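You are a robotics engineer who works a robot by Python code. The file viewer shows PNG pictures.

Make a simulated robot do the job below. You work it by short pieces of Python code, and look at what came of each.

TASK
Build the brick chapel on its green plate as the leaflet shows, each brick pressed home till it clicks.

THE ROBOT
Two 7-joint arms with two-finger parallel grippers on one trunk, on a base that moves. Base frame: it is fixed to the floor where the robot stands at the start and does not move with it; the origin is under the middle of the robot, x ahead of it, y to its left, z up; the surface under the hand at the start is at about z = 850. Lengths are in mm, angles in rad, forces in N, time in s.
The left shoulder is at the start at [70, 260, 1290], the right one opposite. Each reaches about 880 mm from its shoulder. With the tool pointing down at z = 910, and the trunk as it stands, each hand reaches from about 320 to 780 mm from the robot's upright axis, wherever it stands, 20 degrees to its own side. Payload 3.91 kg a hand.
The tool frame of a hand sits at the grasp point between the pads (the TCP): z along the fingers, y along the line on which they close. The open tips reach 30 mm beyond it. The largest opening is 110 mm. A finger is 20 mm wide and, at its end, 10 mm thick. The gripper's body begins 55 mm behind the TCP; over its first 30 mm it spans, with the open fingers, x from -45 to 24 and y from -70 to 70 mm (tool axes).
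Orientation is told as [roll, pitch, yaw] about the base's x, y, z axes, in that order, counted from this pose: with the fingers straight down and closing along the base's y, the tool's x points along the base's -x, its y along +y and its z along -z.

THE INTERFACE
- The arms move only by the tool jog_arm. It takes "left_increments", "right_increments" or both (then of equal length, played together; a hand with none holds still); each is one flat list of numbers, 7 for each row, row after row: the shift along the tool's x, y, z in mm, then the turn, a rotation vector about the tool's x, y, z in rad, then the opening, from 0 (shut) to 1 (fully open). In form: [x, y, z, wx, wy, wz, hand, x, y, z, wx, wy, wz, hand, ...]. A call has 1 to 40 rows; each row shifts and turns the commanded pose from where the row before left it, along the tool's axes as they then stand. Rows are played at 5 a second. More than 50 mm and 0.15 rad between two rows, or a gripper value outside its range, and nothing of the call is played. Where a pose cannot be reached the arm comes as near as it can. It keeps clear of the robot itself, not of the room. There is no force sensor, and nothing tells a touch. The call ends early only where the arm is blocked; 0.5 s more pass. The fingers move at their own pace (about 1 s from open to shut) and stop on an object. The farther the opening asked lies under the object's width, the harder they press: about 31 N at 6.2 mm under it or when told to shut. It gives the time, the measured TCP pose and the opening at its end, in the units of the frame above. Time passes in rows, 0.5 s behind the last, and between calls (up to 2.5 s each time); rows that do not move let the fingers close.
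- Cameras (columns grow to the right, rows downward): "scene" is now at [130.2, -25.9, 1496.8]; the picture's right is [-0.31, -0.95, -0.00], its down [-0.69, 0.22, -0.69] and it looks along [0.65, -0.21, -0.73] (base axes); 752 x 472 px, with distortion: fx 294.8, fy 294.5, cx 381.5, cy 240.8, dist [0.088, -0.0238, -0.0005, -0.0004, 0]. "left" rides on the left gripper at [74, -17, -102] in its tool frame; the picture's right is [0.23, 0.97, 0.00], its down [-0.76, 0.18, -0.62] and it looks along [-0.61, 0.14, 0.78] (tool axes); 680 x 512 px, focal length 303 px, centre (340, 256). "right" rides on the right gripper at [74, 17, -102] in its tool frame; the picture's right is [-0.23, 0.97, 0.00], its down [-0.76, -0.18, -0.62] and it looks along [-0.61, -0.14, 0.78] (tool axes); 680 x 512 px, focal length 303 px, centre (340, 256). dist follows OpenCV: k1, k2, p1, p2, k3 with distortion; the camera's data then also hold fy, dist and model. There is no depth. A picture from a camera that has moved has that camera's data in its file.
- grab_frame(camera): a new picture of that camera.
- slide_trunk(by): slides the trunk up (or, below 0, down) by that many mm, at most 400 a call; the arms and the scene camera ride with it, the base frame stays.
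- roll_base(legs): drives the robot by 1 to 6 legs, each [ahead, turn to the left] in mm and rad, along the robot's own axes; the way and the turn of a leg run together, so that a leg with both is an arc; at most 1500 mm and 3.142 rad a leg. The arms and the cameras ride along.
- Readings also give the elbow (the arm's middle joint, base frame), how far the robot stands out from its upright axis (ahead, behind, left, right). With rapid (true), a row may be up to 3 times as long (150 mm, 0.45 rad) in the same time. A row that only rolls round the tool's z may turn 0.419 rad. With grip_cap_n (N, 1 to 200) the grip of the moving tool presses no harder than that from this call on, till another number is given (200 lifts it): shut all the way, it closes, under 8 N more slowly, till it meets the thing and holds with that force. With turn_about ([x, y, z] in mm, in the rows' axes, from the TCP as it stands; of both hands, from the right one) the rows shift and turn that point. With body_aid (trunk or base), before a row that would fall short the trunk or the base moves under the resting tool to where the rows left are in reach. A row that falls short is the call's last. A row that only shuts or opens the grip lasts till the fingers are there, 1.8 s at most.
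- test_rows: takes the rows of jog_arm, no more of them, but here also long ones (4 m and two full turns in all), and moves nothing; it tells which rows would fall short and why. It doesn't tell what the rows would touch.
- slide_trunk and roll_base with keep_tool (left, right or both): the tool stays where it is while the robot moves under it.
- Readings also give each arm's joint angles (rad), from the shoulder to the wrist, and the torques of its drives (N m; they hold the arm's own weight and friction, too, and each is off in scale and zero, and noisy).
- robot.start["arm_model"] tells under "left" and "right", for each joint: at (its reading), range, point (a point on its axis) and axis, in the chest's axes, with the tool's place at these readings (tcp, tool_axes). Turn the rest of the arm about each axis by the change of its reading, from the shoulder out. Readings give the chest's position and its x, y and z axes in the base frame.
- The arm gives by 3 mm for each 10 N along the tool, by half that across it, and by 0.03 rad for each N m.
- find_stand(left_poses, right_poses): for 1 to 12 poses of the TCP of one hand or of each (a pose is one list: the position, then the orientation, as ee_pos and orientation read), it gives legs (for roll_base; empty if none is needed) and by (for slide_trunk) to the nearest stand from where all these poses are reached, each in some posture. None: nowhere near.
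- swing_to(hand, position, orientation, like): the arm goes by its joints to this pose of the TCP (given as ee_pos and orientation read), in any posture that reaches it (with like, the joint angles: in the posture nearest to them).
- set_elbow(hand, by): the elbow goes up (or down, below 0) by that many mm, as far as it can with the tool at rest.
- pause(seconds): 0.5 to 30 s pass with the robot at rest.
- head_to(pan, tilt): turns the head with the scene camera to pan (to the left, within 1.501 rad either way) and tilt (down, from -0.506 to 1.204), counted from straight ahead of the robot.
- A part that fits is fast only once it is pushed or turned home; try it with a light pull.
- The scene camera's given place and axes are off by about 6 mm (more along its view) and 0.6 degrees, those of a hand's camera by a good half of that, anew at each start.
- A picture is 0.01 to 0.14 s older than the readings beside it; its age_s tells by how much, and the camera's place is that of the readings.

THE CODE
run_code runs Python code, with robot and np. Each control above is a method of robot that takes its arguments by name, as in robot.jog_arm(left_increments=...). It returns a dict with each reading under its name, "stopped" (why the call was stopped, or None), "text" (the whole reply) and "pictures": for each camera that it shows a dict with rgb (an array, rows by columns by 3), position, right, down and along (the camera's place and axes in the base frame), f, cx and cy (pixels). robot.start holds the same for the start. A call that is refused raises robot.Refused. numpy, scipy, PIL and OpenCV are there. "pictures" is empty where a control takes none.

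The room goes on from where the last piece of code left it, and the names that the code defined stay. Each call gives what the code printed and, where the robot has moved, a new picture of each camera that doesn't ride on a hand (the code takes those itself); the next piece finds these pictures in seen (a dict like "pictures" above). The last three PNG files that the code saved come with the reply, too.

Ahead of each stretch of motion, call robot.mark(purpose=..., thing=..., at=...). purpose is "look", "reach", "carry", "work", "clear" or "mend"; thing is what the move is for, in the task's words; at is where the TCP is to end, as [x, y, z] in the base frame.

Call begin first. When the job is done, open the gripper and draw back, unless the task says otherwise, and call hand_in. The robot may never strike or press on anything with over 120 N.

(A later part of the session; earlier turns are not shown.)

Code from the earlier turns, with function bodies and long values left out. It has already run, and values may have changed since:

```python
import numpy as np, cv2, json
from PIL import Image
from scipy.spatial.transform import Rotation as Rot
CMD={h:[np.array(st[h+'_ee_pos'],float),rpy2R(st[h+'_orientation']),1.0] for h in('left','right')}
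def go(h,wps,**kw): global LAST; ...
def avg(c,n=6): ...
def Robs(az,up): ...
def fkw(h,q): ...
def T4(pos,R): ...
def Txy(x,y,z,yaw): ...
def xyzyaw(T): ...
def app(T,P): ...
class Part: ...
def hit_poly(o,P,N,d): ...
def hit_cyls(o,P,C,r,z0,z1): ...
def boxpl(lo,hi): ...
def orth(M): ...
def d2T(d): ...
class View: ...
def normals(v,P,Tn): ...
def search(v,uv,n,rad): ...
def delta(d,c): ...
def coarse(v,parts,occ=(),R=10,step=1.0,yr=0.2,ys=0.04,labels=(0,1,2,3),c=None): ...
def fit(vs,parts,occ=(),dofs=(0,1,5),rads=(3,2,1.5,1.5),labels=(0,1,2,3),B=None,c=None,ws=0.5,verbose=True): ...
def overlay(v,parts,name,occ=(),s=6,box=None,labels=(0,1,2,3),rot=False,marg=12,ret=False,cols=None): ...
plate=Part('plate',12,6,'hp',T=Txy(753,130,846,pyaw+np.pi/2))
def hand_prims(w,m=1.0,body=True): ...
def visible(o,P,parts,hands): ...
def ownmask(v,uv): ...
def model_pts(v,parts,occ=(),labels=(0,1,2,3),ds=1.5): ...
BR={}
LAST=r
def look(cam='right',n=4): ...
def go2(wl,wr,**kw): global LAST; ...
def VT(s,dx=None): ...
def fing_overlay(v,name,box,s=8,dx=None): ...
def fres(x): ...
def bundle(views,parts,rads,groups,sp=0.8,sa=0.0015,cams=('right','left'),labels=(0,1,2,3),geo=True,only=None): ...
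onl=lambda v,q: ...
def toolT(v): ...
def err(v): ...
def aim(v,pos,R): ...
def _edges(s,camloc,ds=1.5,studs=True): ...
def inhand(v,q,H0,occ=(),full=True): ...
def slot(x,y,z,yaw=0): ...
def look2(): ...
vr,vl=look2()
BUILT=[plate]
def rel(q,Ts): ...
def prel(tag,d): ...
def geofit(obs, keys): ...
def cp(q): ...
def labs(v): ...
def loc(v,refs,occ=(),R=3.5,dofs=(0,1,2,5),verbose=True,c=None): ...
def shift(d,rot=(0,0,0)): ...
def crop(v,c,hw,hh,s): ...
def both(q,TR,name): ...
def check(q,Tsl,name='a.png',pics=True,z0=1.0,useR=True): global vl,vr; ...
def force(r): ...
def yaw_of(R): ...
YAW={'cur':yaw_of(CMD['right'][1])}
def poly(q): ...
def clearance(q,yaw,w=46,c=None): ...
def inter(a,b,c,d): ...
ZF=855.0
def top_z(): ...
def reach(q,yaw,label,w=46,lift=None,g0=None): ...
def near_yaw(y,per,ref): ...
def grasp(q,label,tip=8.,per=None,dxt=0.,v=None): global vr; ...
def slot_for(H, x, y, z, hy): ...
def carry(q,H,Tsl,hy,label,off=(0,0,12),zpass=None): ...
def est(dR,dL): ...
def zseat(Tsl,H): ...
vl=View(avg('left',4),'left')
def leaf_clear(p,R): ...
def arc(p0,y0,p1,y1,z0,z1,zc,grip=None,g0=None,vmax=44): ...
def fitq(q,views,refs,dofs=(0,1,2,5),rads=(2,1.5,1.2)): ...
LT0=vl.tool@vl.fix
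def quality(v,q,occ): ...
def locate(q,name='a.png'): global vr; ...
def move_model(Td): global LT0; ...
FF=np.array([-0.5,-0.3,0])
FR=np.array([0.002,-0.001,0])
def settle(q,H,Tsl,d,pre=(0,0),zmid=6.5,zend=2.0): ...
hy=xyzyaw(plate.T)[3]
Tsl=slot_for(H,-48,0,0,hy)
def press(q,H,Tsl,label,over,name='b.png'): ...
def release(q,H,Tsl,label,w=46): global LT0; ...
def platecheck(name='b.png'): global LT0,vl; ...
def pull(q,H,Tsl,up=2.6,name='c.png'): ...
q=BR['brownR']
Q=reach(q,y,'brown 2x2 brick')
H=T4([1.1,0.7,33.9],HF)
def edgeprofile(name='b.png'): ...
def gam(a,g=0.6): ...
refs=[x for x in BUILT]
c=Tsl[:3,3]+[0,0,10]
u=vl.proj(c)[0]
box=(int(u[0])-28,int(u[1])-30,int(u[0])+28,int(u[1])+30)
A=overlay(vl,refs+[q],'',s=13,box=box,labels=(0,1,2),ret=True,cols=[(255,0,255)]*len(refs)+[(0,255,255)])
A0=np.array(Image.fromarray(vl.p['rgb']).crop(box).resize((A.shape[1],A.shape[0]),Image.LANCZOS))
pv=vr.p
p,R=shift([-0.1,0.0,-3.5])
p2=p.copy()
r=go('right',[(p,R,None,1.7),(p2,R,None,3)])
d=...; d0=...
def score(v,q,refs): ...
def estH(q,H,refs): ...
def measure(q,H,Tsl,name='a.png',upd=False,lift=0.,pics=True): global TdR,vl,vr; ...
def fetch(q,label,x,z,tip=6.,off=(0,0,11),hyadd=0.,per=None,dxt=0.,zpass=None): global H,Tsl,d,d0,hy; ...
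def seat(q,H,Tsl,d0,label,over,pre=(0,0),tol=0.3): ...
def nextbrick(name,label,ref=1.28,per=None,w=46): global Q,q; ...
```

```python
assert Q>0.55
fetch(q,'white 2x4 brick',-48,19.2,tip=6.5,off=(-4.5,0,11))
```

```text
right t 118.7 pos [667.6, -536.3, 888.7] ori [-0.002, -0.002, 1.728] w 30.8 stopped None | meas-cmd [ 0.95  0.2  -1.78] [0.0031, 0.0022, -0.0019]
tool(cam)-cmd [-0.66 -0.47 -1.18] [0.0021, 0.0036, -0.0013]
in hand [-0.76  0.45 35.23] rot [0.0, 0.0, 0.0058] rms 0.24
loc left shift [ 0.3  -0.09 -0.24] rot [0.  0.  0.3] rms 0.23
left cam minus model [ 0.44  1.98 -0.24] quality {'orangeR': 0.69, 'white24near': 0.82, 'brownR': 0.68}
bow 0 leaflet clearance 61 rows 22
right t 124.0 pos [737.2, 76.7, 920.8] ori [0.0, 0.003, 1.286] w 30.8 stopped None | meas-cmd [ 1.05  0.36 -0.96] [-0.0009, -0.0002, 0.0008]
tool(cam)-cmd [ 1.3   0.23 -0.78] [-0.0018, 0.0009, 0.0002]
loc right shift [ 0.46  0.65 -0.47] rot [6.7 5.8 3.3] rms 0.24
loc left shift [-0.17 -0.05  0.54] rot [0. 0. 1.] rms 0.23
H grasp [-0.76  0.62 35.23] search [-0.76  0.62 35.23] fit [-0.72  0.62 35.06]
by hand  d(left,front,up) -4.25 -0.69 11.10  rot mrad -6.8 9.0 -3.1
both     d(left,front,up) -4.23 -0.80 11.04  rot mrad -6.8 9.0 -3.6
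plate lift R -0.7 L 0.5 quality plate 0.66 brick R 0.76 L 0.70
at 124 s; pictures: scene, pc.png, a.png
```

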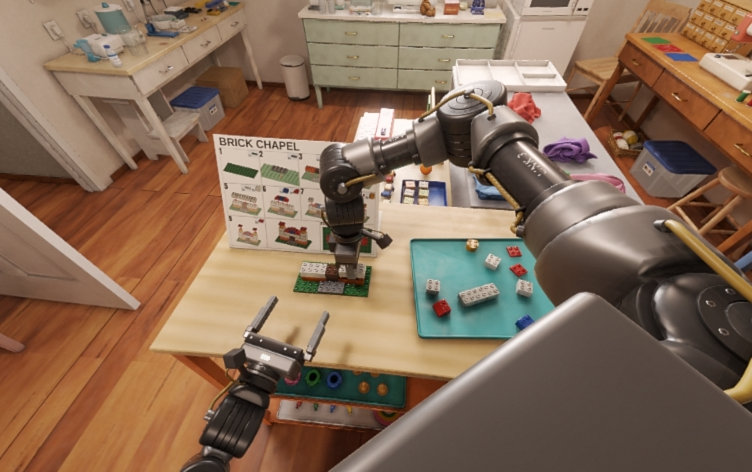

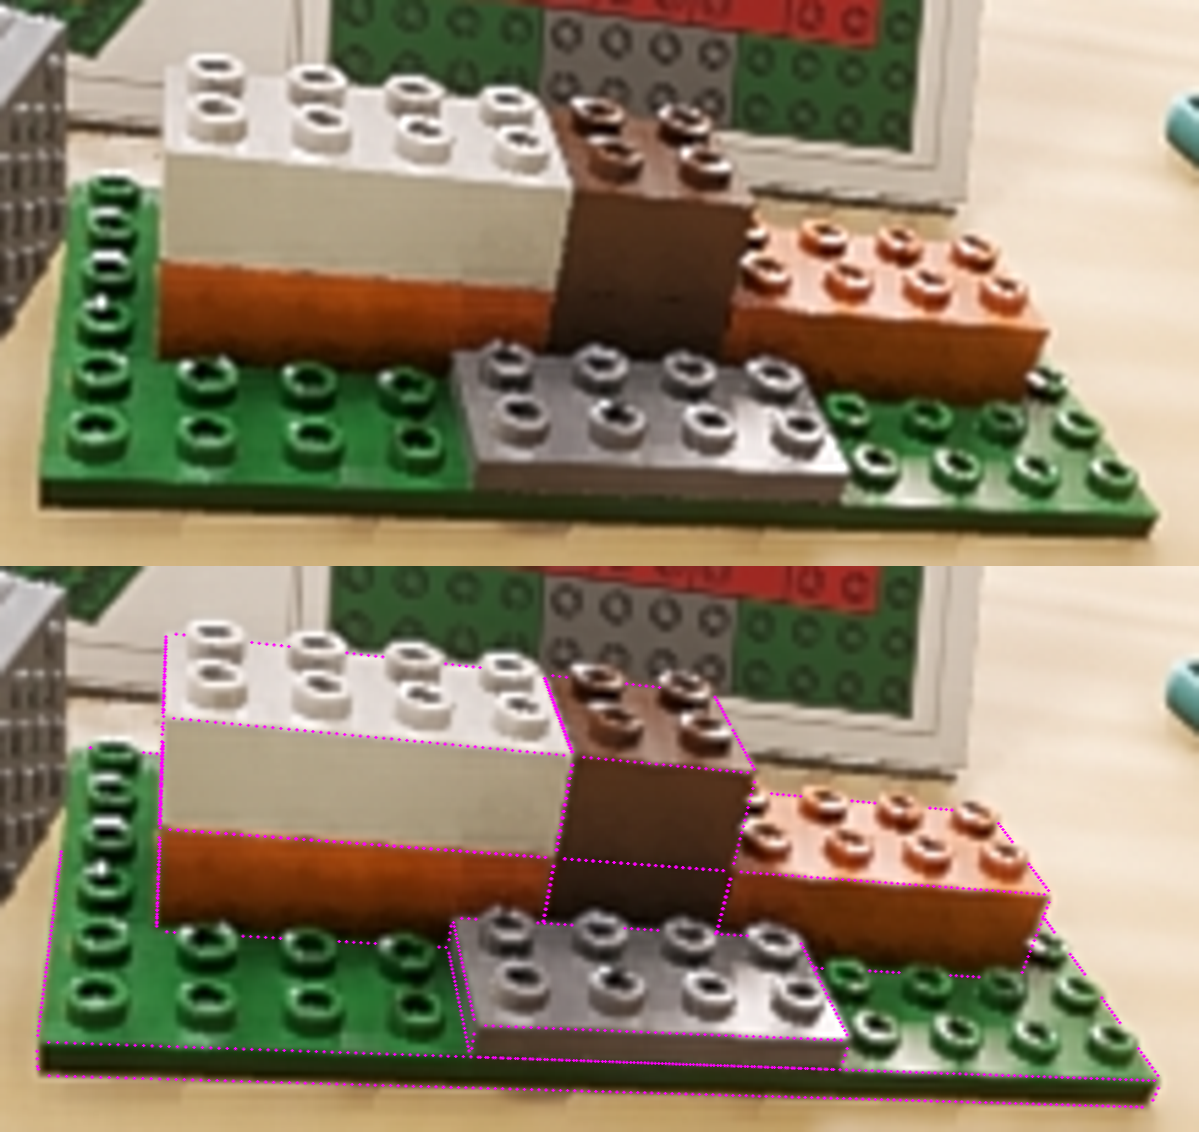

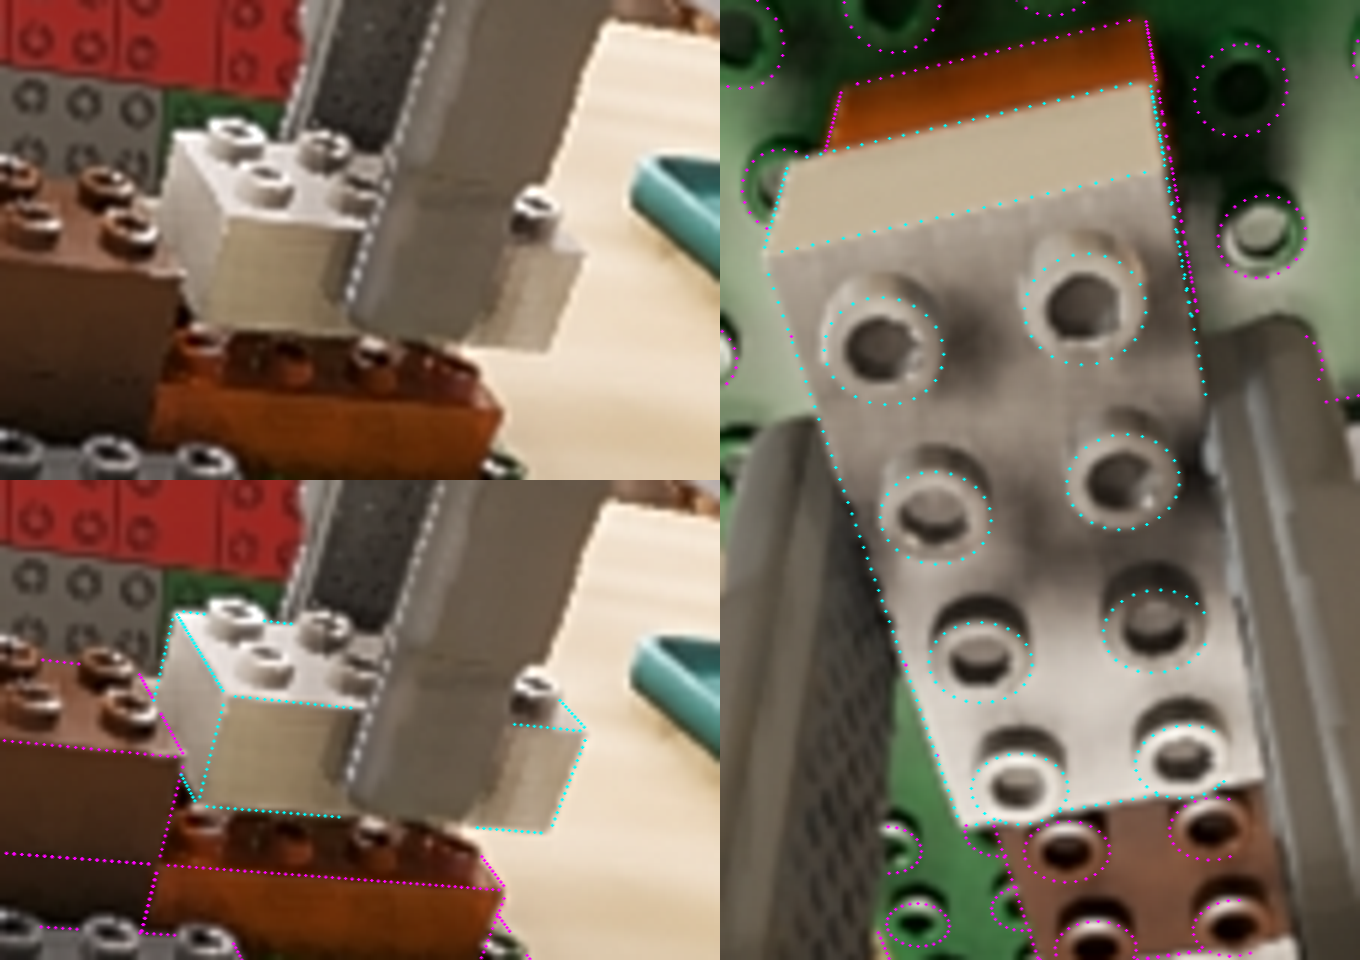

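```python
_pc=platecheck
def platecheck(name='b.png'):
    global vl,LT0
    if name.startswith('/tmp'):
        vl=View(avg('left',4),'left'); vl.fix=np.linalg.inv(vl.tool)@LT0; Td=loc(vl,BUILT,R=3.5); LT0=vl.tool@vl.fix
        Qp=quality(vl,plate,BUILT); print('plate quality %.2f'%Qp); assert Qp>0.45 and np.linalg.norm((app(Td,plate.T[:3,3])-plate.T[:3,3])[:2])<2.5
    else: _pc(name)
d,d0,ok=seat(q,H,Tsl,d0,'white 2x4 brick',13.,pre=(-0.5,0)); print(ok)
```

```text
--- above the studs
right t 125.0 pos [737.5, 80.2, 916.7] ori [0.0, 0.003, 1.286] w 30.8 stopped None | meas-cmd [ 0.87 -0.17  0.14] [-0.0009, -0.0002, -0.0022]
tool(cam)-cmd [ 2.08 -0.89 -0.54] [-0.0008, -0.001, -0.0026]
loc right shift [ 2.23  0.69 -0.56] rot [9.8 3.4 3.3] rms 0.22
loc left shift [-0.34 -0.02  0.25] rot [0.  0.  1.4] rms 0.22
by hand  d(left,front,up) -1.49 0.48 6.39  rot mrad -6.8 11.1 -2.9
both     d(left,front,up) -1.44 0.40 6.30  rot mrad -6.8 11.1 -3.6
plate lift R -1.0 L 0.3 quality plate 0.65 brick R 0.77 L 0.74
--- trim
right t 125.4 pos [738.3, 81.3, 914.9] ori [0.0, 0.005, 1.286] w 30.8 stopped None | meas-cmd [ 0.91 -0.17 -0.56] [-0.0028, 0.0004, -0.0022]
tool(cam)-cmd [-0.14 -0.36 -0.16] [-0.0018, 0.0002, -0.0018]
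loc right shift [ 0.13  0.67 -0.33] rot [7.2 4.5 4.1] rms 0.23
loc left shift [-0.24 -0.01  0.18] rot [0.  0.  1.2] rms 0.23
by hand  d(left,front,up) 0.13 0.42 5.30  rot mrad -6.3 9.7 -2.8
both     d(left,front,up) 0.04 0.38 5.50  rot mrad -6.3 9.7 -2.7
plate lift R -0.6 L 0.2 quality plate 0.67 brick R 0.77 L 0.75
--- trim
right t 125.7 pos [738.2, 81.4, 915.0] ori [0.0, 0.003, 1.286] w 30.8 stopped None | meas-cmd [ 0.5   0.14 -0.46] [-0.0009, -0.0002, -0.0022]
tool(cam)-cmd [-0.5  -0.11 -0.12] [-0.0015, -0.0004, -0.0017]
loc right shift [0.19 0.49 0.04] rot [8.7 4.3 4.3] rms 0.23
loc left shift [-0.25 -0.    0.24] rot [0.  0.  1.1] rms 0.23
by hand  d(left,front,up) 0.36 0.58 5.04  rot mrad -7.0 10.6 -2.9
both     d(left,front,up) 0.40 0.50 4.96  rot mrad -7.0 10.6 -3.5
plate lift R -0.3 L 0.2 quality plate 0.66 brick R 0.77 L 0.70
--- trim
right t 126.4 pos [737.8, 81.2, 916.1] ori [0.0, 0.003, 1.286] w 30.8 stopped None | meas-cmd [-0.28  0.37  0.64] [-0.0009, -0.0002, -0.0022]
tool(cam)-cmd [-0.    0.61 -1.17] [-0.0018, 0.0005, -0.0011]
loc right shift [-0.05  1.02 -1.01] rot [7.9 5.2 4.1] rms 0.24
loc left shift [-0.16  0.07  0.18] rot [0. 0. 1.] rms 0.22
by hand  d(left,front,up) 0.39 -0.53 5.01  rot mrad -7.0 10.2 -2.2
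both     d(left,front,up) 0.46 -0.66 4.90  rot mrad -7.0 10.2 -3.4
plate lift R -1.3 L 0.2 quality plate 0.66 brick R 0.77 L 0.73
NOT LINED UP
False
at 126 s; pictures: scene, a.png
```

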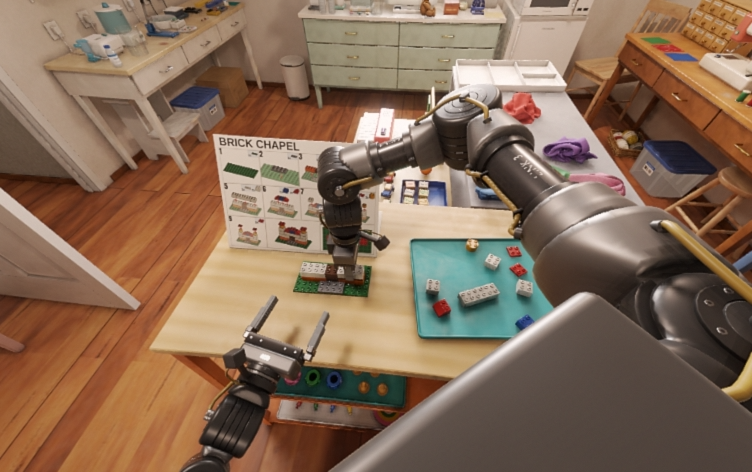

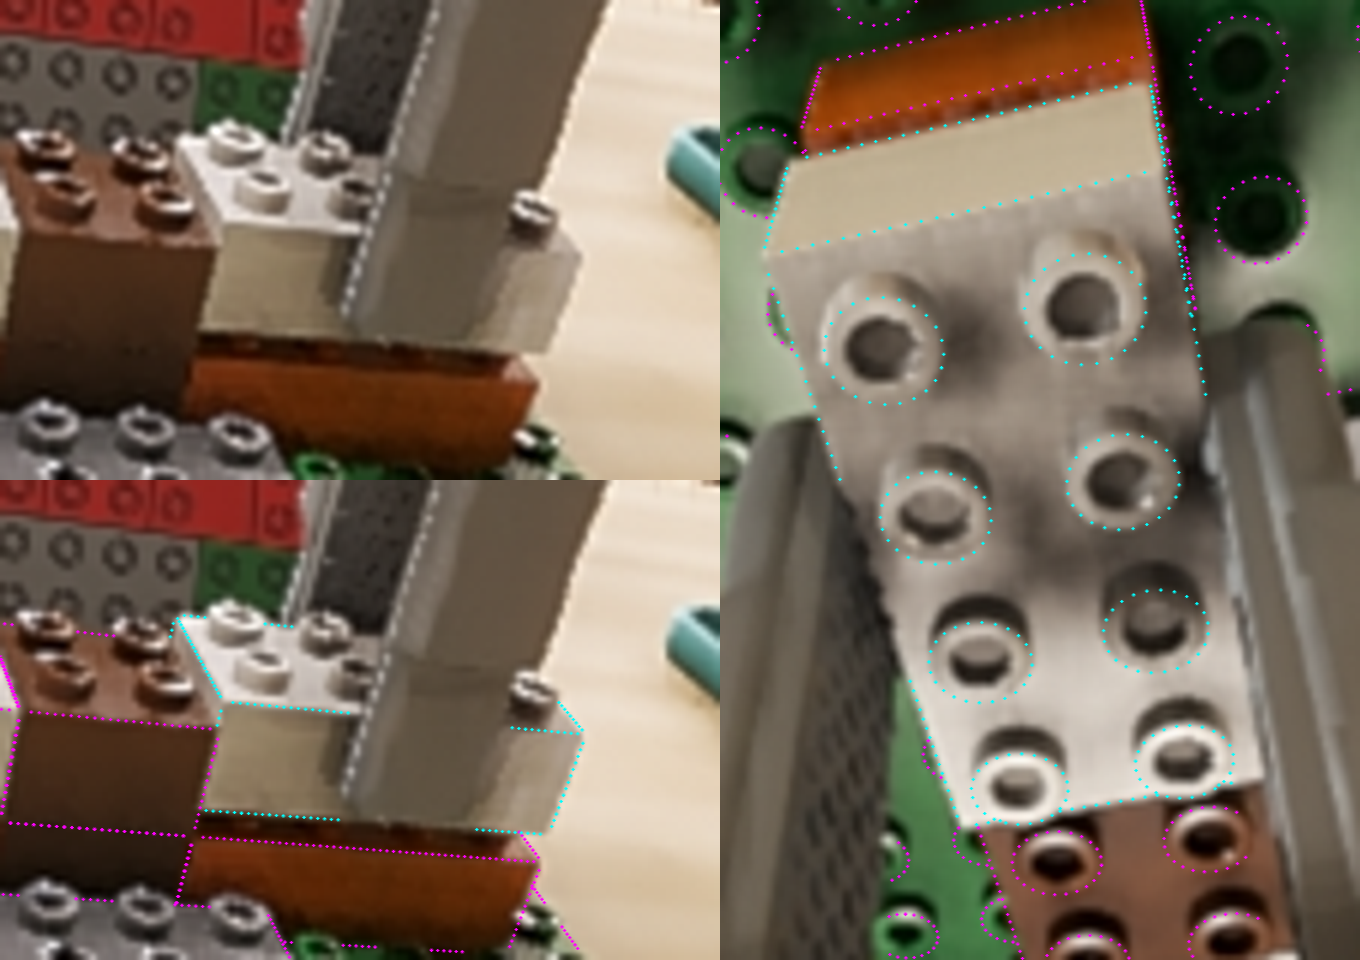

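```python
DW=(None,None,None,5,2)
p,R=shift([-0.1,0.5,-0.4]); p2,_=shift([-0.1,0.5,2.4-d0[2]])
r=go('right',[(p,R,None,3),(p2,R,None,1.3),DW]); d,d0,_=measure(q,H,Tsl)
```

```text
right t 127.5 pos [738.7, 81.0, 913.6] ori [-0.002, 0.003, 1.286] w 30.8 stopped None | meas-cmd [1.13 0.12 0.74] [-0.0014, -0.0021, -0.0022]
tool(cam)-cmd [0.26 0.22 0.33] [-0.0009, -0.0005, -0.002]
loc right shift [ 0.52  0.86 -0.8 ] rot [7.7 4.3 4.1] rms 0.23
loc left shift [ 0.31  0.17 -0.01] rot [0.  0.  1.7] rms 0.22
by hand  d(left,front,up) 0.03 0.15 3.69  rot mrad -6.6 9.1 -3.0
both     d(left,front,up) 0.11 0.06 3.54  rot mrad -6.6 9.1 -3.9
plate lift R -1.1 L -0.0 quality plate 0.69 brick R 0.78 L 0.72
at 128 s; pictures: scene, a.png
```

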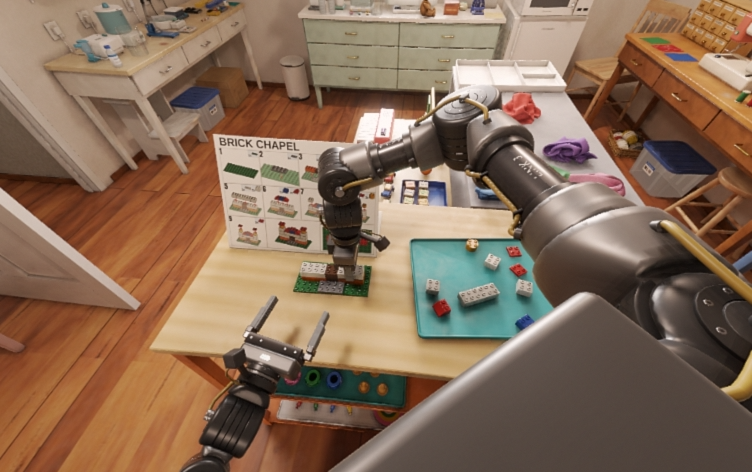

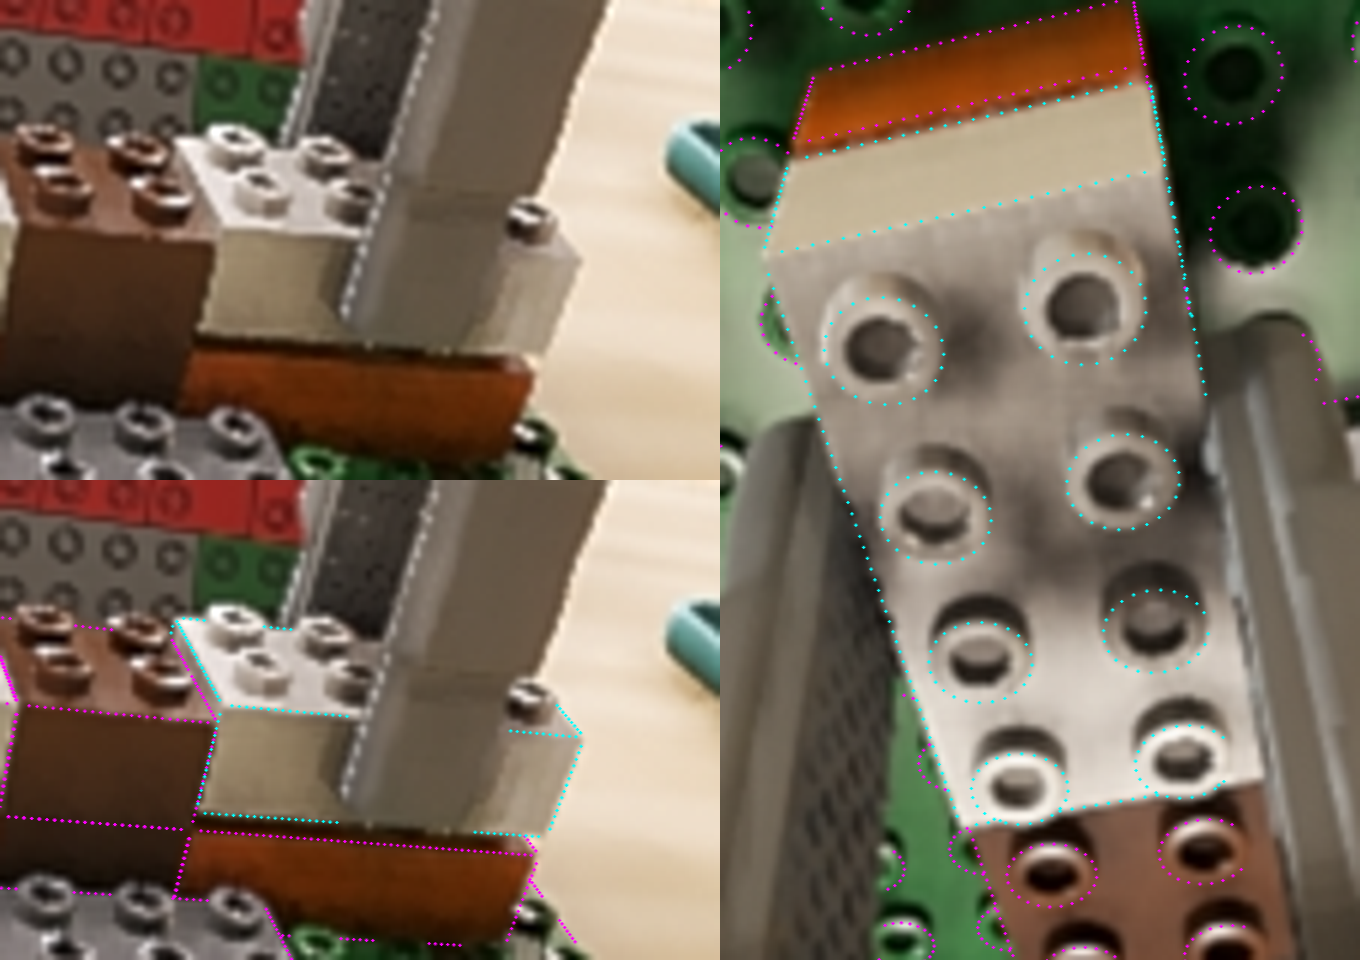

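```python
def finish(q,H,Tsl,label,over):
    print('--- press'); p=CMD['right'][0].copy(); p[2]=zseat(Tsl,H)-over
    robot.mark(purpose='work',thing=label,at=[*p[:2],zseat(Tsl,H)])
    r=go('right',[(p,None,None,3.0)]); print(r['right_joint torques'][:4],force(r)[:3]); d,d0,_=measure(q,H,Tsl,'b.png',pics=False)
    if not(d0[2]<1.0): print('NOT HOME'); both(q,q.T.copy(),'b.png'); return d,d0,False
    print('--- pull'); d,d0,_=pull(q,H,Tsl)
    return d,d0,d0[2]<1.1
def seat(q,H,Tsl,d0,label,over,pre=(0,0)):
    print('--- above the studs')
    p1,R=shift([-d0[0]+pre[0],-d0[1]+pre[1],max(8.0,d0[2]-3)-d0[2]],[0,0,-d0[5]]); p2,_=shift([-d0[0]+0.3*pre[0],-d0[1]+0.3*pre[1],5.9-d0[2]])
    go('right',[(p1,R,None,5),(p2,R,None,3),DW]); d,d0,_=measure(q,H,Tsl,pics=False)
    print('--- onto the studs'); k=0.8
    p1,R=shift([-k*d0[0],-k*d0[1],min(0,5.3-d0[2])],[0,0,-d0[5]*(abs(d0[5])>0.006)]); p2,_=shift([-k*d0[0],-k*d0[1],2.4-d0[2]])
    go('right',[(p1,R,None,3),(p2,R,None,1.5),DW]); d,d0,_=measure(q,H,Tsl,pics=False)
    if max(abs(d0[0]),abs(d0[1]))>0.45 and d0[2]>3.5: print('NOT LINED UP'); both(q,q.T.copy(),'a.png'); return d,d0,False
    return finish(q,H,Tsl,label,over)
d,d0,ok=finish(q,H,Tsl,'white 2x4 brick',13.); print(ok)
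```

```text
--- press
right t 129.0 pos [739.2, 81.7, 911.1] ori [-0.006, -0.002, 1.286] w 30.8 stopped None | meas-cmd [ 1.63  0.82 13.51] [0.0022, -0.0073, -0.0022]
[10.07, -2.1, 1.65, -0.68] [ 0.46 -0.    0.24]
tool(cam)-cmd [-0.97  0.35 12.49] [-0.0016, -0.0042, -0.002]
loc right shift [-0.62  0.94 -0.65] rot [4.  6.  4.4] rms 0.23
loc left shift [ 2.24  0.73 -1.21] rot [0.  0.  3.6] rms 0.22
by hand  d(left,front,up) -0.06 0.12 0.23  rot mrad -11.0 4.7 -3.4
both     d(left,front,up) -0.03 0.02 0.18  rot mrad -11.0 4.7 -4.8
plate lift R -0.8 L -1.2 quality plate 0.68 brick R 0.76 L 0.73
--- pull
right t 130.1 pos [738.6, 80.8, 913.0] ori [-0.001, 0.005, 1.288] w 30.8 stopped None | meas-cmd [ 1.03 -0.08 -0.19] [-0.0031, -0.0006, -0.0002]
tool(cam)-cmd [1.16 0.23 0.1 ] [-0.0032, 0.0007, -0.0008]
loc right shift [1.17 0.72 0.17] rot [ 1.8 11.2  5.5] rms 0.23
loc left shift [-0.23  0.07  0.07] rot [0.  0.  6.5] rms 0.22
by hand  d(left,front,up) -0.07 0.13 0.26  rot mrad -11.1 4.0 -3.3
both     d(left,front,up) -0.01 0.02 0.18  rot mrad -11.1 4.0 -4.8
plate lift R 2.4 L 2.3 quality plate 0.68 brick R 0.76 L 0.74
True
at 130 s; pictures: scene, c.png
```

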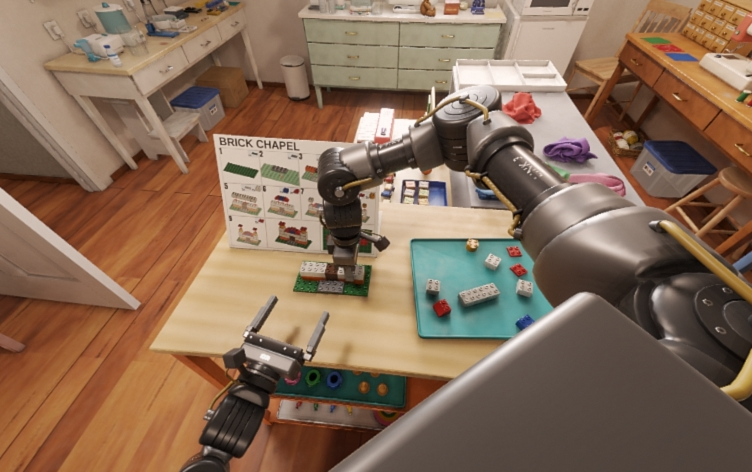

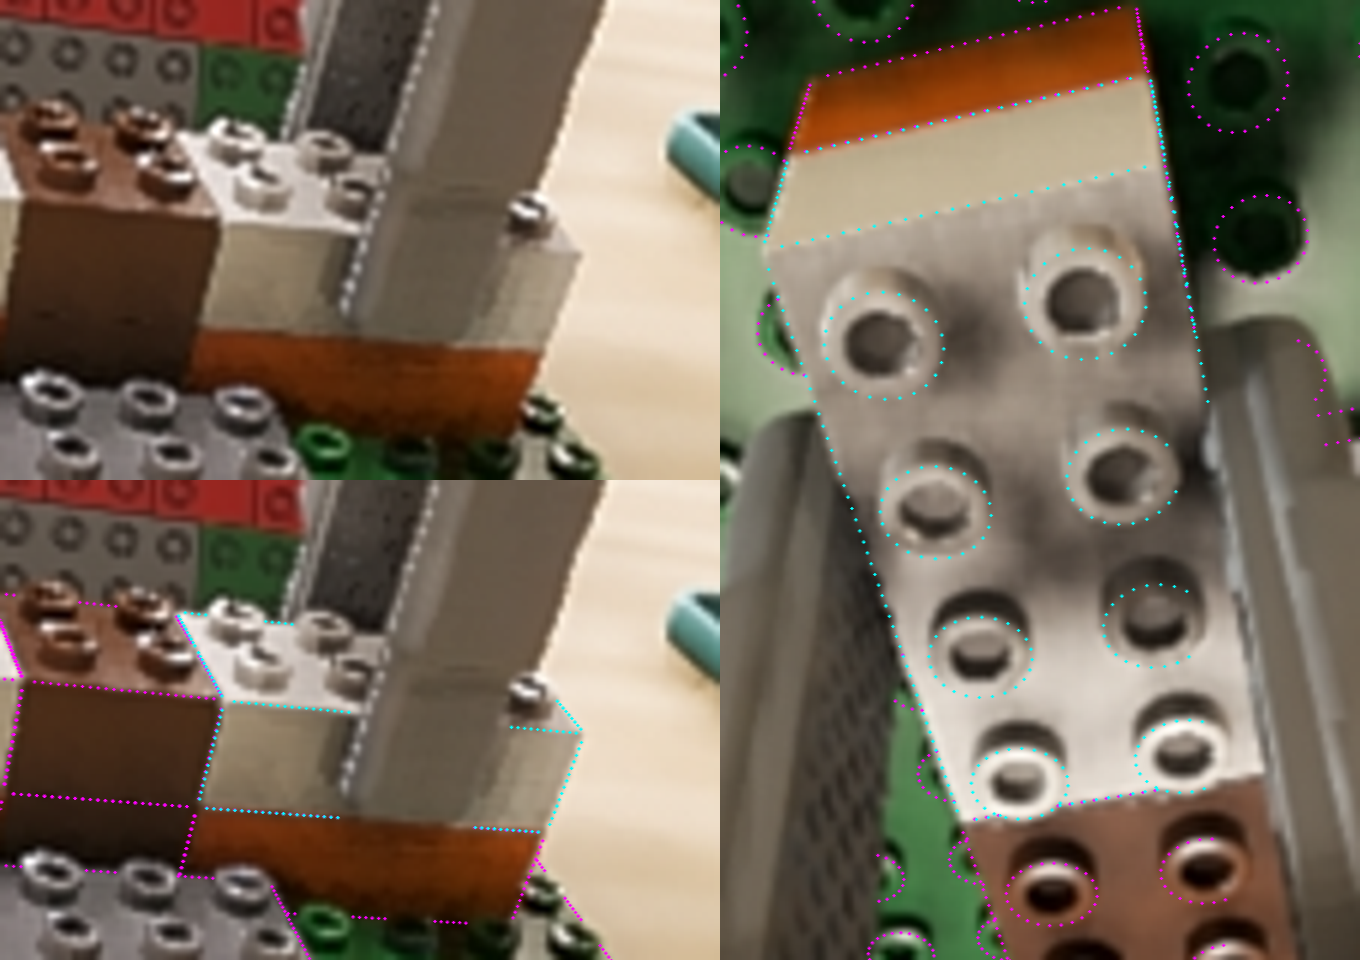

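```python
release(q,H,Tsl,'white 2x4 brick')
nextbrick('white22a','white 2x2 brick',w=44)
```

```text
right t 131.6 pos [738.6, 81.1, 938.2] ori [-0.001, 0.005, 1.287] w 46.6 stopped None | meas-cmd [1.03 0.22 0.97] [-0.0031, -0.0006, -0.0012]
plate now [751.7583, 127.7012, 850.1343, 1.2818]
hand yaw 1.17 ((11.5, 'slopeL'), 33.1)
bow 0 leaflet clearance 76 rows 9
right t 133.9 pos [666.6, -116.1, 918.8] ori [-0.002, 0.0, 1.17] w 43.5 stopped None | meas-cmd [ 0.62 -0.32  0.2 ] [-0.0008, -0.0018, 0.0023]
tool(cam)-cmd [-0.72 -1.72  0.22] [-0.0024, -0.0014, 0.0005]
fit white22a xyz [ 666.   -117.51  854.37] yaw 1.1610 n 271 w 146 rms 0.17 sd [0.05 0.08 0.17 0.05]
moved [ 0.02 -1.72 -0.63] quality 0.79
[1.578, 0.984, -2.042, 2.108, -1.162, -0.23, 1.822]
loc left shift [-1.03 -0.75  0.1 ] rot [0.  0.  1.1] rms 0.23
left cam minus model [0.15 0.95 0.89] quality {'white24near': 0.79, 'brownR': 0.73, 'white24far': 0.69}
at 134 s; pictures: scene, a.png, b.png
```

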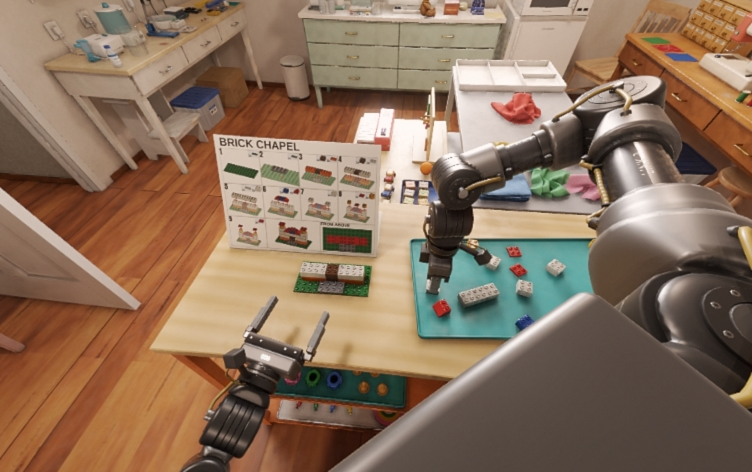

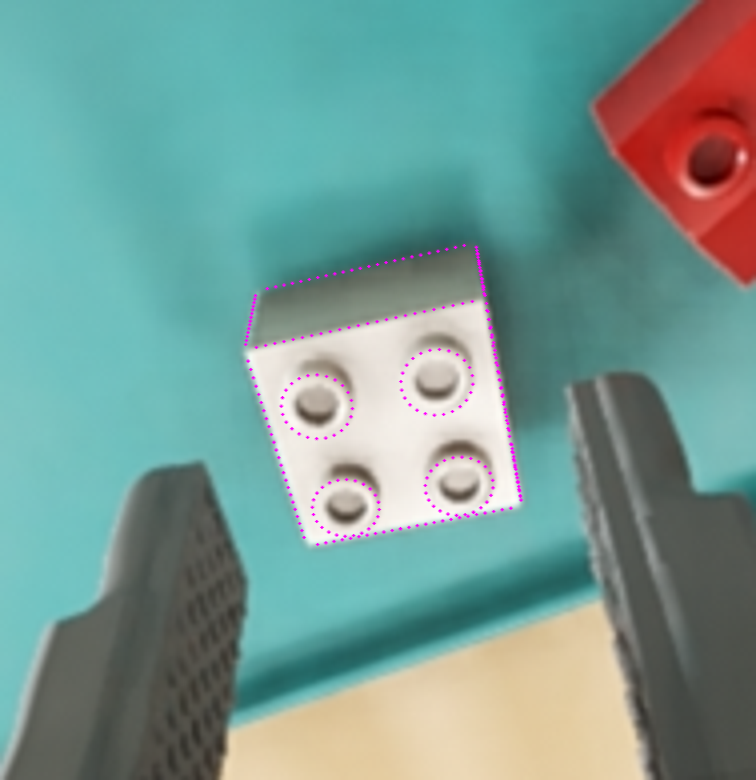

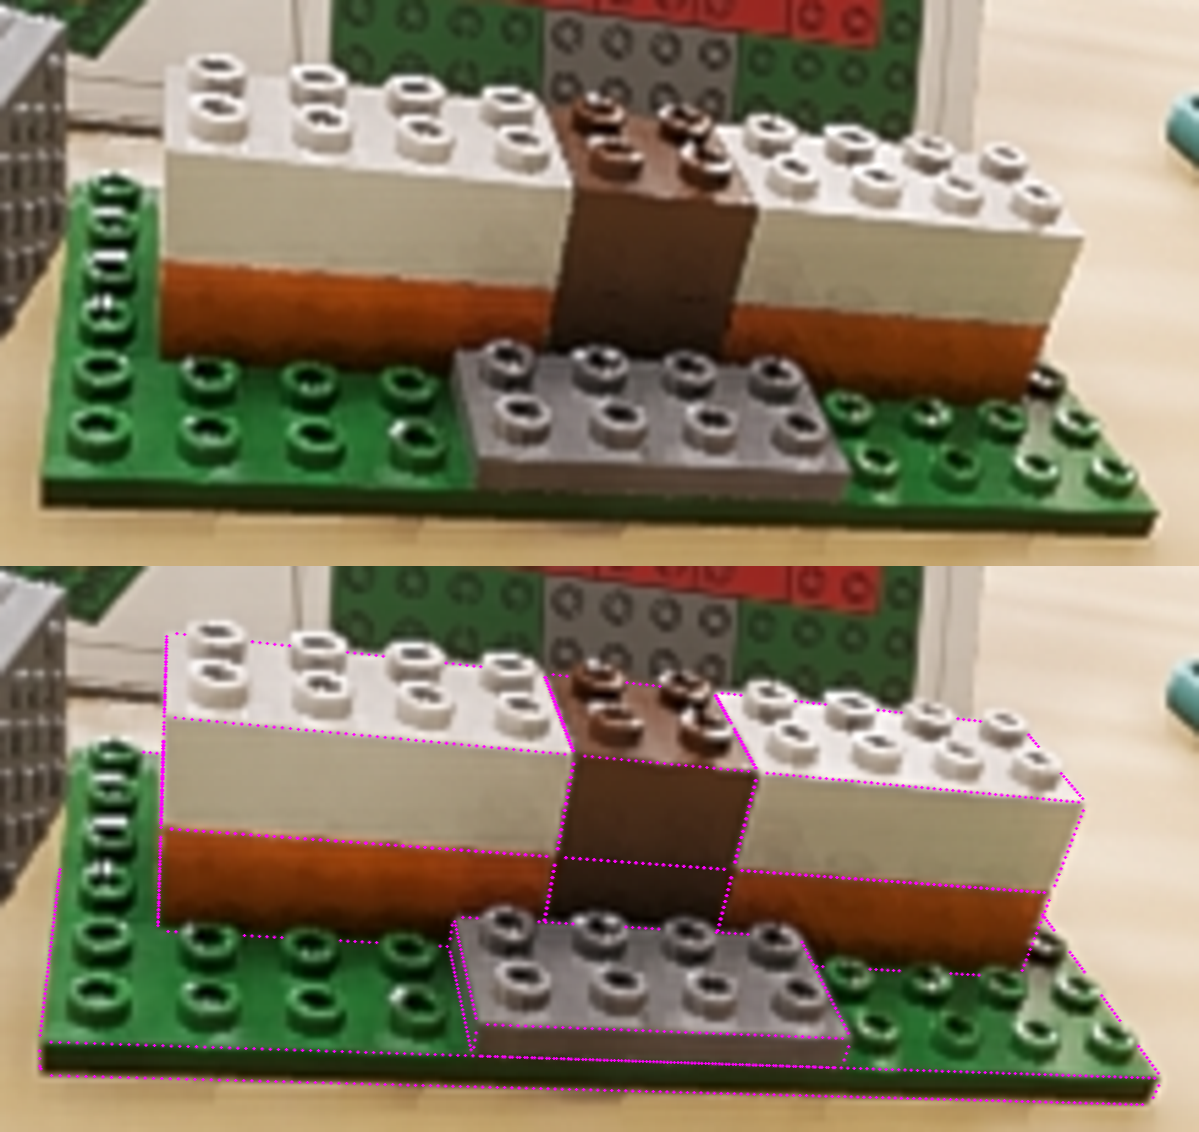

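```python
def carry(q,H,Tsl,hy,label,off=(0,0,12),zpass=None):
    Tt=Tsl@np.linalg.inv(H); pt=Tt[:3,3]; y1=near_yaw(yaw_of(Tt[:3,:3]),2*np.pi,hy)
    p1=pt+plate.T[:3,:3]@np.array(off,float)-FF; p0=CMD['right'][0].copy(); hz=H[2,3]
    z0=ZF+19.1+4.5+hz+8; z1=max((top_z() if zpass is None else zpass)+hz+8,p1[2]+10); zc=max(z0,z1)+16
    robot.mark(purpose='carry',thing=label,at=pt.tolist())
    w=arc(p0,YAW['cur'],p1,y1,z0,z1,zc); w[-1]=(p1,Rot.from_rotvec(-FR).as_matrix()@w[-1][1],None,12)
    r=go('right',w+[(None,None,None,5,1)]); YAW['cur']=y1
    return r
FF=np.array([0.,-0.2,-0.3])
assert Q>0.55
fetch(q,'white 2x2 brick',64,38.4,tip=6.5); print(LAST['right_joint angles'])
```

```text
right t 135.6 pos [667.4, -114.9, 890.3] ori [0.008, 0.001, 1.162] w 31.0 stopped None | meas-cmd [ 1.14  0.69 -0.36] [-0.0002, 0.0063, 0.0015]
tool(cam)-cmd [ 0.82 -0.37 -1.49] [-0.0008, 0.006, -0.0006]
in hand [ 1.26  0.6  34.65] rot [-0.0, -0.0, 0.0008] rms 0.24
loc left shift [ 0.18  0.26 -0.03] rot [0.  0.  0.1] rms 0.23
plate quality 0.76
bow 0 leaflet clearance 70 rows 13
right t 138.8 pos [773.3, 189.7, 941.0] ori [0.002, 0.0, 1.279] w 30.9 stopped None | meas-cmd [ 2.37 -0.59  0.32] [0.0026, 0.0009, -0.0036]
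tool(cam)-cmd [ 0.61  0.11 -0.12] [0.0051, 0.0002, -0.0021]
loc right shift [-1.55  0.11  0.32] rot [-2.9  1.7  4. ] rms 0.34
loc left shift [-0.16 -0.26  0.11] rot [ 0.   0.  -1.7] rms 0.25
H grasp [ 1.26  0.62 34.65] search [ 1.56  0.62 34.15] fit [ 1.65  0.62 33.82]
by hand  d(left,front,up) 0.31 -2.13 11.90  rot mrad 1.3 -5.9 -6.1
both     d(left,front,up) 0.31 -2.10 11.90  rot mrad 1.3 -5.9 -4.1
plate lift R 0.1 L 0.1 quality plate 0.58 brick R 0.48 L 0.84
[1.567, 0.133, -1.951, 1.173, -1.215, 0.143, 1.702]
at 139 s; pictures: scene, a.png
```

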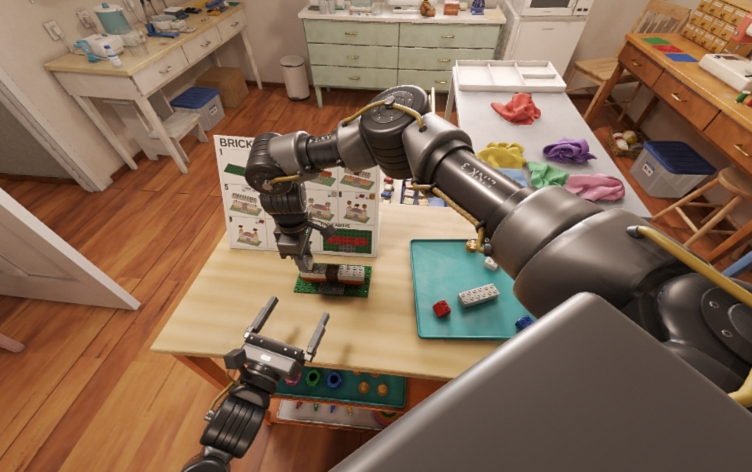

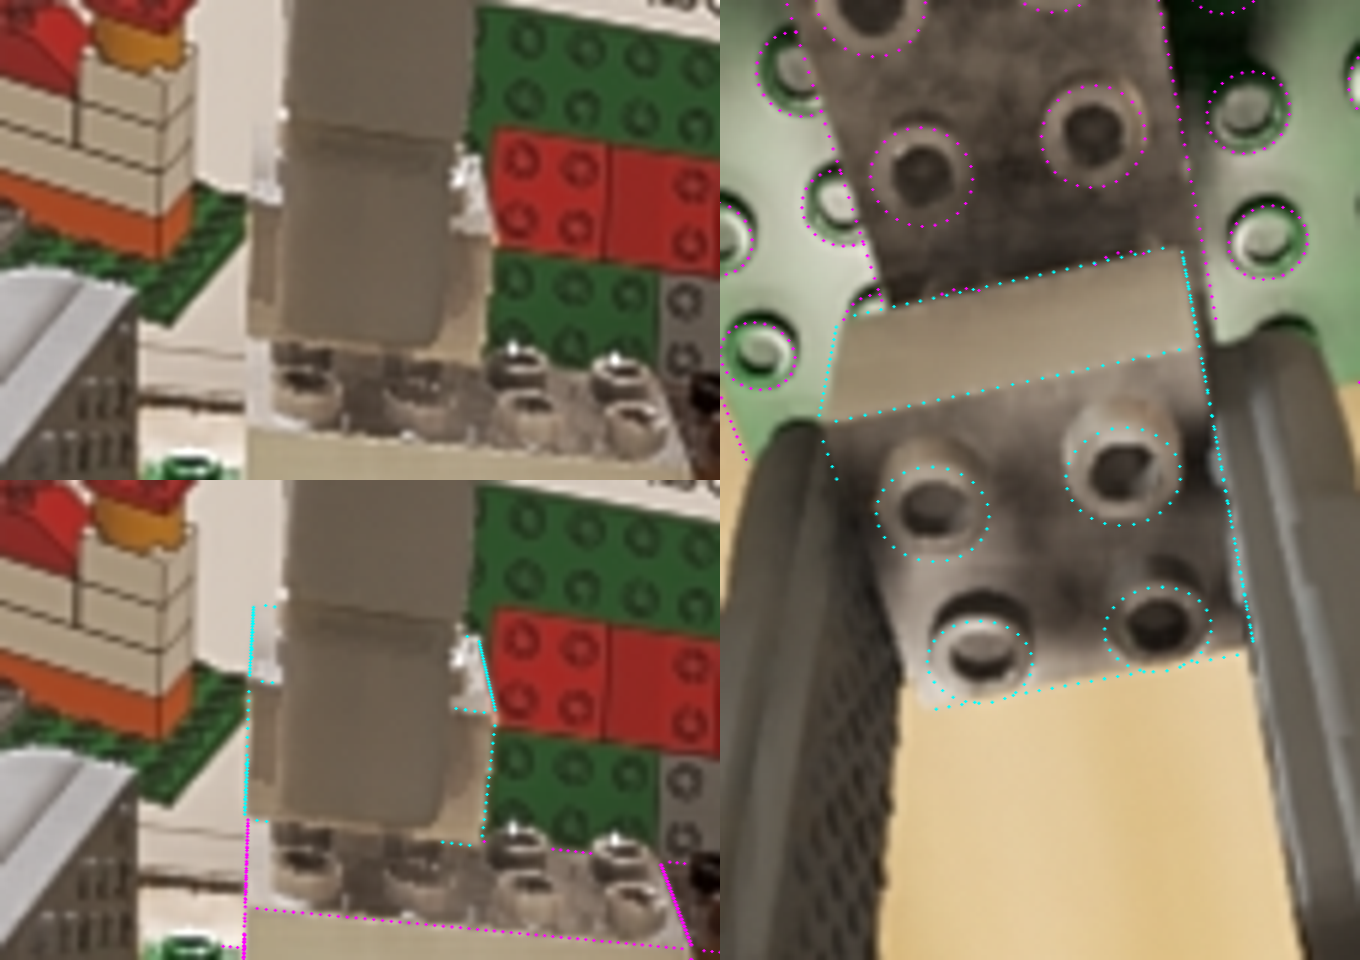

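```python
d,d0,ok=seat(q,H,Tsl,d0,'white 2x2 brick',10.); print(ok)
```

```text
--- above the studs
right t 139.9 pos [769.7, 189.6, 935.0] ori [0.002, -0.001, 1.29] w 30.9 stopped None | meas-cmd [ 0.9  -1.    0.32] [0.0035, 0.0007, 0.0014]
tool(cam)-cmd [ 0.2  -0.18 -0.24] [0.0031, -0.0001, 0.0005]
loc right shift [-2.07 -0.72 -0.11] rot [-1.4  5.7  1.8] rms 0.33
loc left shift [-0.37 -0.34 -0.06] rot [ 0.   0.  -1.2] rms 0.26
by hand  d(left,front,up) 0.53 0.35 6.19  rot mrad -4.0 -3.8 4.7
both     d(left,front,up) 0.59 0.60 5.96  rot mrad -3.9 -3.8 21.5
plate lift R -0.3 L -0.1 quality plate 0.62 brick R 0.47 L 0.81
--- onto the studs
right t 141.0 pos [770.7, 190.1, 932.1] ori [0.0, -0.001, 1.288] w 30.9 stopped None | meas-cmd [ 1.76 -0.01  1.21] [0.003, -0.0013, -0.0006]
tool(cam)-cmd [0.13 0.82 1.42] [0.0021, 0.0017, 0.0012]
loc right shift [-2.13  0.19  0.33] rot [-2.8  7.5  5.8] rms 0.32
loc left shift [ 0.08 -0.3  -0.08] rot [0.  0.  0.8] rms 0.25
by hand  d(left,front,up) 0.05 -0.04 3.74  rot mrad -3.7 -4.1 1.4
both     d(left,front,up) 0.04 0.03 3.29  rot mrad -3.7 -4.1 9.3
plate lift R 0.0 L -0.1 quality plate 0.62 brick R 0.45 L 0.85
--- press
right t 142.2 pos [771.1, 190.7, 929.7] ori [0.0, 0.001, 1.287] w 30.9 stopped None | meas-cmd [ 2.16  0.59 11.15] [0.001, -0.0007, -0.0016]
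[13.42, -1.09, 2.91, -0.54] [ 0.53 -0.    0.21]
tool(cam)-cmd [ 1.03  1.28 10.21] [0.0014, -0.001, -0.0006]
loc right shift [-0.99  0.69 -0.13] rot [-1.8  3.4  5.6] rms 0.33
loc left shift [ 1.39 -0.04 -1.07] rot [0.  0.  2.5] rms 0.25
by hand  d(left,front,up) 0.07 -0.08 0.51  rot mrad -2.9 -2.1 -0.2
both     d(left,front,up) -0.05 0.00 -0.05  rot mrad -2.9 -2.1 2.9
plate lift R -0.3 L -1.1 quality plate 0.61 brick R 0.41 L 0.82
--- pull
right t 143.2 pos [769.4, 189.8, 931.1] ori [0.0, -0.003, 1.289] w 30.9 stopped None | meas-cmd [ 0.46 -0.31 -0.05] [0.0049, -0.0018, 0.0004]
tool(cam)-cmd [ 0.69 -0.56 -0.61] [0.0048, 0.0001, -0.0004]
loc right shift [-1.37 -0.92 -0.68] rot [1.  4.4 6. ] rms 0.33
loc left shift [-1.27 -0.02 -1.17] rot [ 0.   0.  -0.7] rms 0.26
by hand  d(left,front,up) 0.07 -0.07 0.49  rot mrad -2.7 -2.7 -0.3
both     d(left,front,up) -0.19 0.08 0.08  rot mrad -2.7 -2.7 7.6
plate lift R 1.5 L 1.0 quality plate 0.57 brick R 0.42 L 0.64
True
at 143 s; pictures: scene, c.png
```

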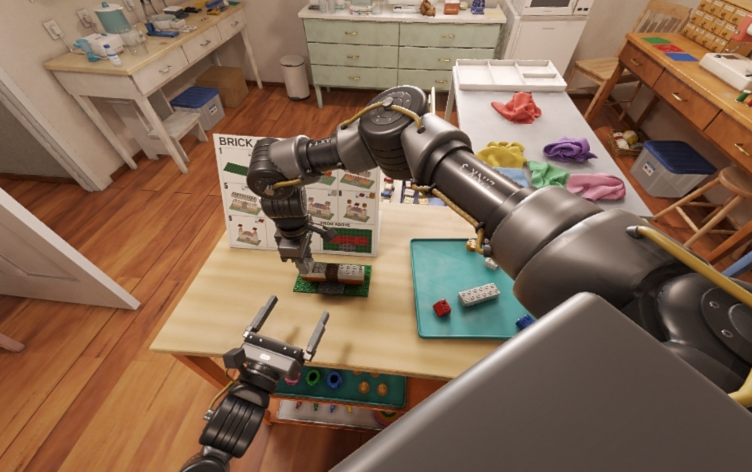

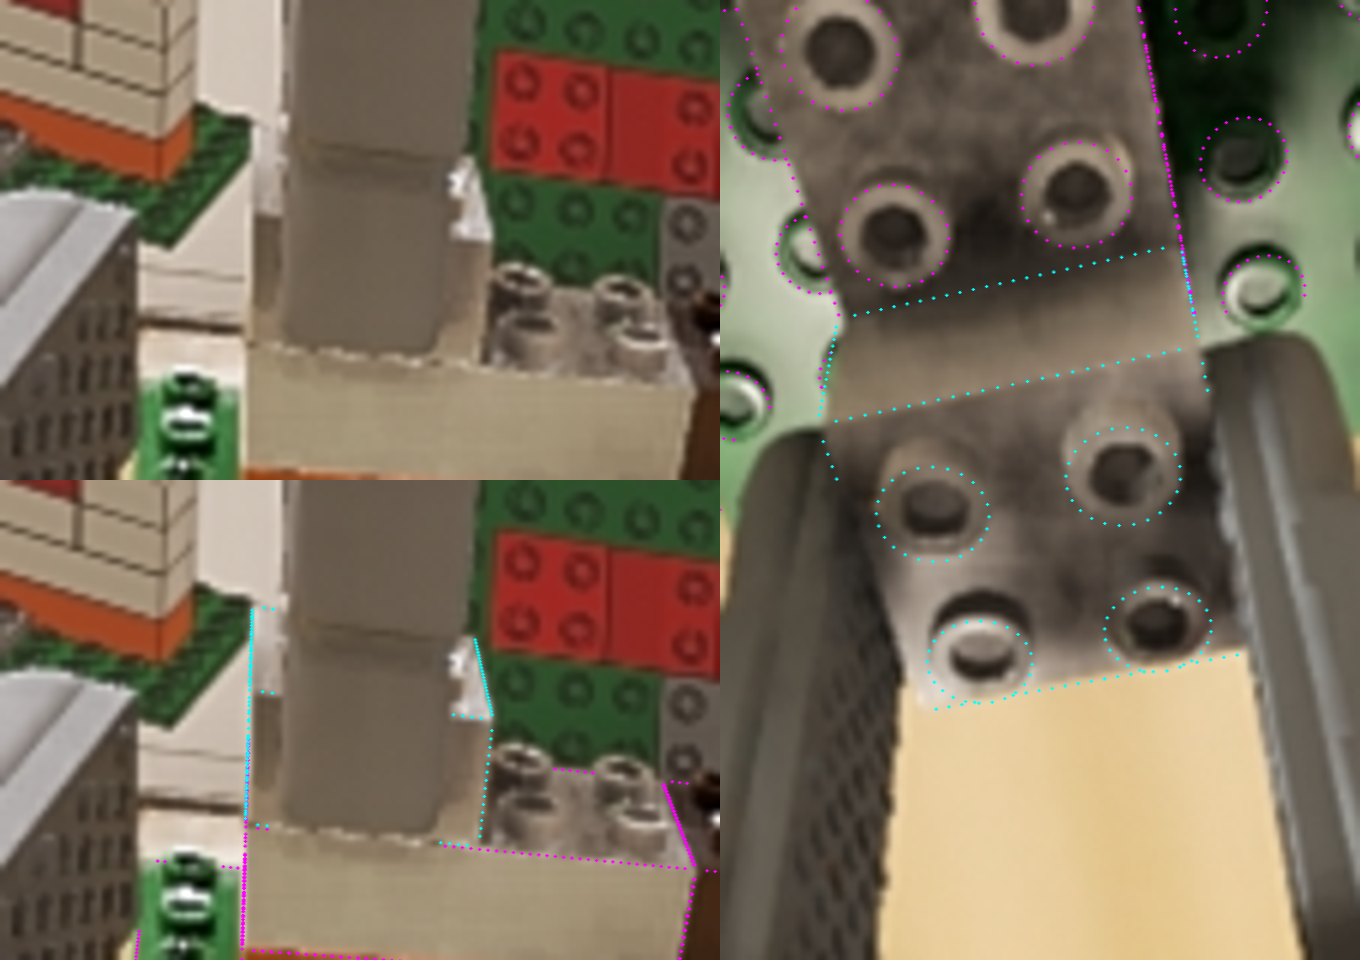

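```python
release(q,H,Tsl,'white 2x2 brick')
nextbrick('white26','white 2x6 brick')
```

```text
right t 144.7 pos [770.0, 190.9, 958.2] ori [0.0, 0.006, 1.288] w 45.8 stopped None | meas-cmd [1.06 0.79 1.77] [-0.0038, 0.0007, -0.0006]
plate now [750.6964, 126.9656, 850.1343, 1.2846]
hand yaw 1.69 ((64.2, 'blue'), 65.0)
bow 0 leaflet clearance 84 rows 16
right t 148.3 pos [623.3, -221.8, 920.7] ori [0.002, -0.001, 1.686] w 45.8 stopped None | meas-cmd [ 0.93 -0.03  2.1 ] [0.0008, 0.0021, -0.0032]
tool(cam)-cmd [0.52 0.56 0.35] [-0.0007, 0.0002, -0.0061]
fit white26 xyz [ 622.34 -219.92  853.49] yaw 1.6889 n 643 w 301 rms 0.21 sd [0.02 0.05 0.09 0.02]
moved [-0.02  1.84 -1.51] quality 0.84
[1.583, 1.325, -2.077, 2.203, -1.159, -0.281, 1.047]
loc left shift [-3.55  2.59  0.03] rot [ 0.   0.  32.8] rms 0.25
left cam minus model [-2.52  5.26  1.15] quality {'brownR': 0.73, 'white24far': 0.69, 'white22a': 0.67}
at 148 s; pictures: scene, a.png, b.png
```

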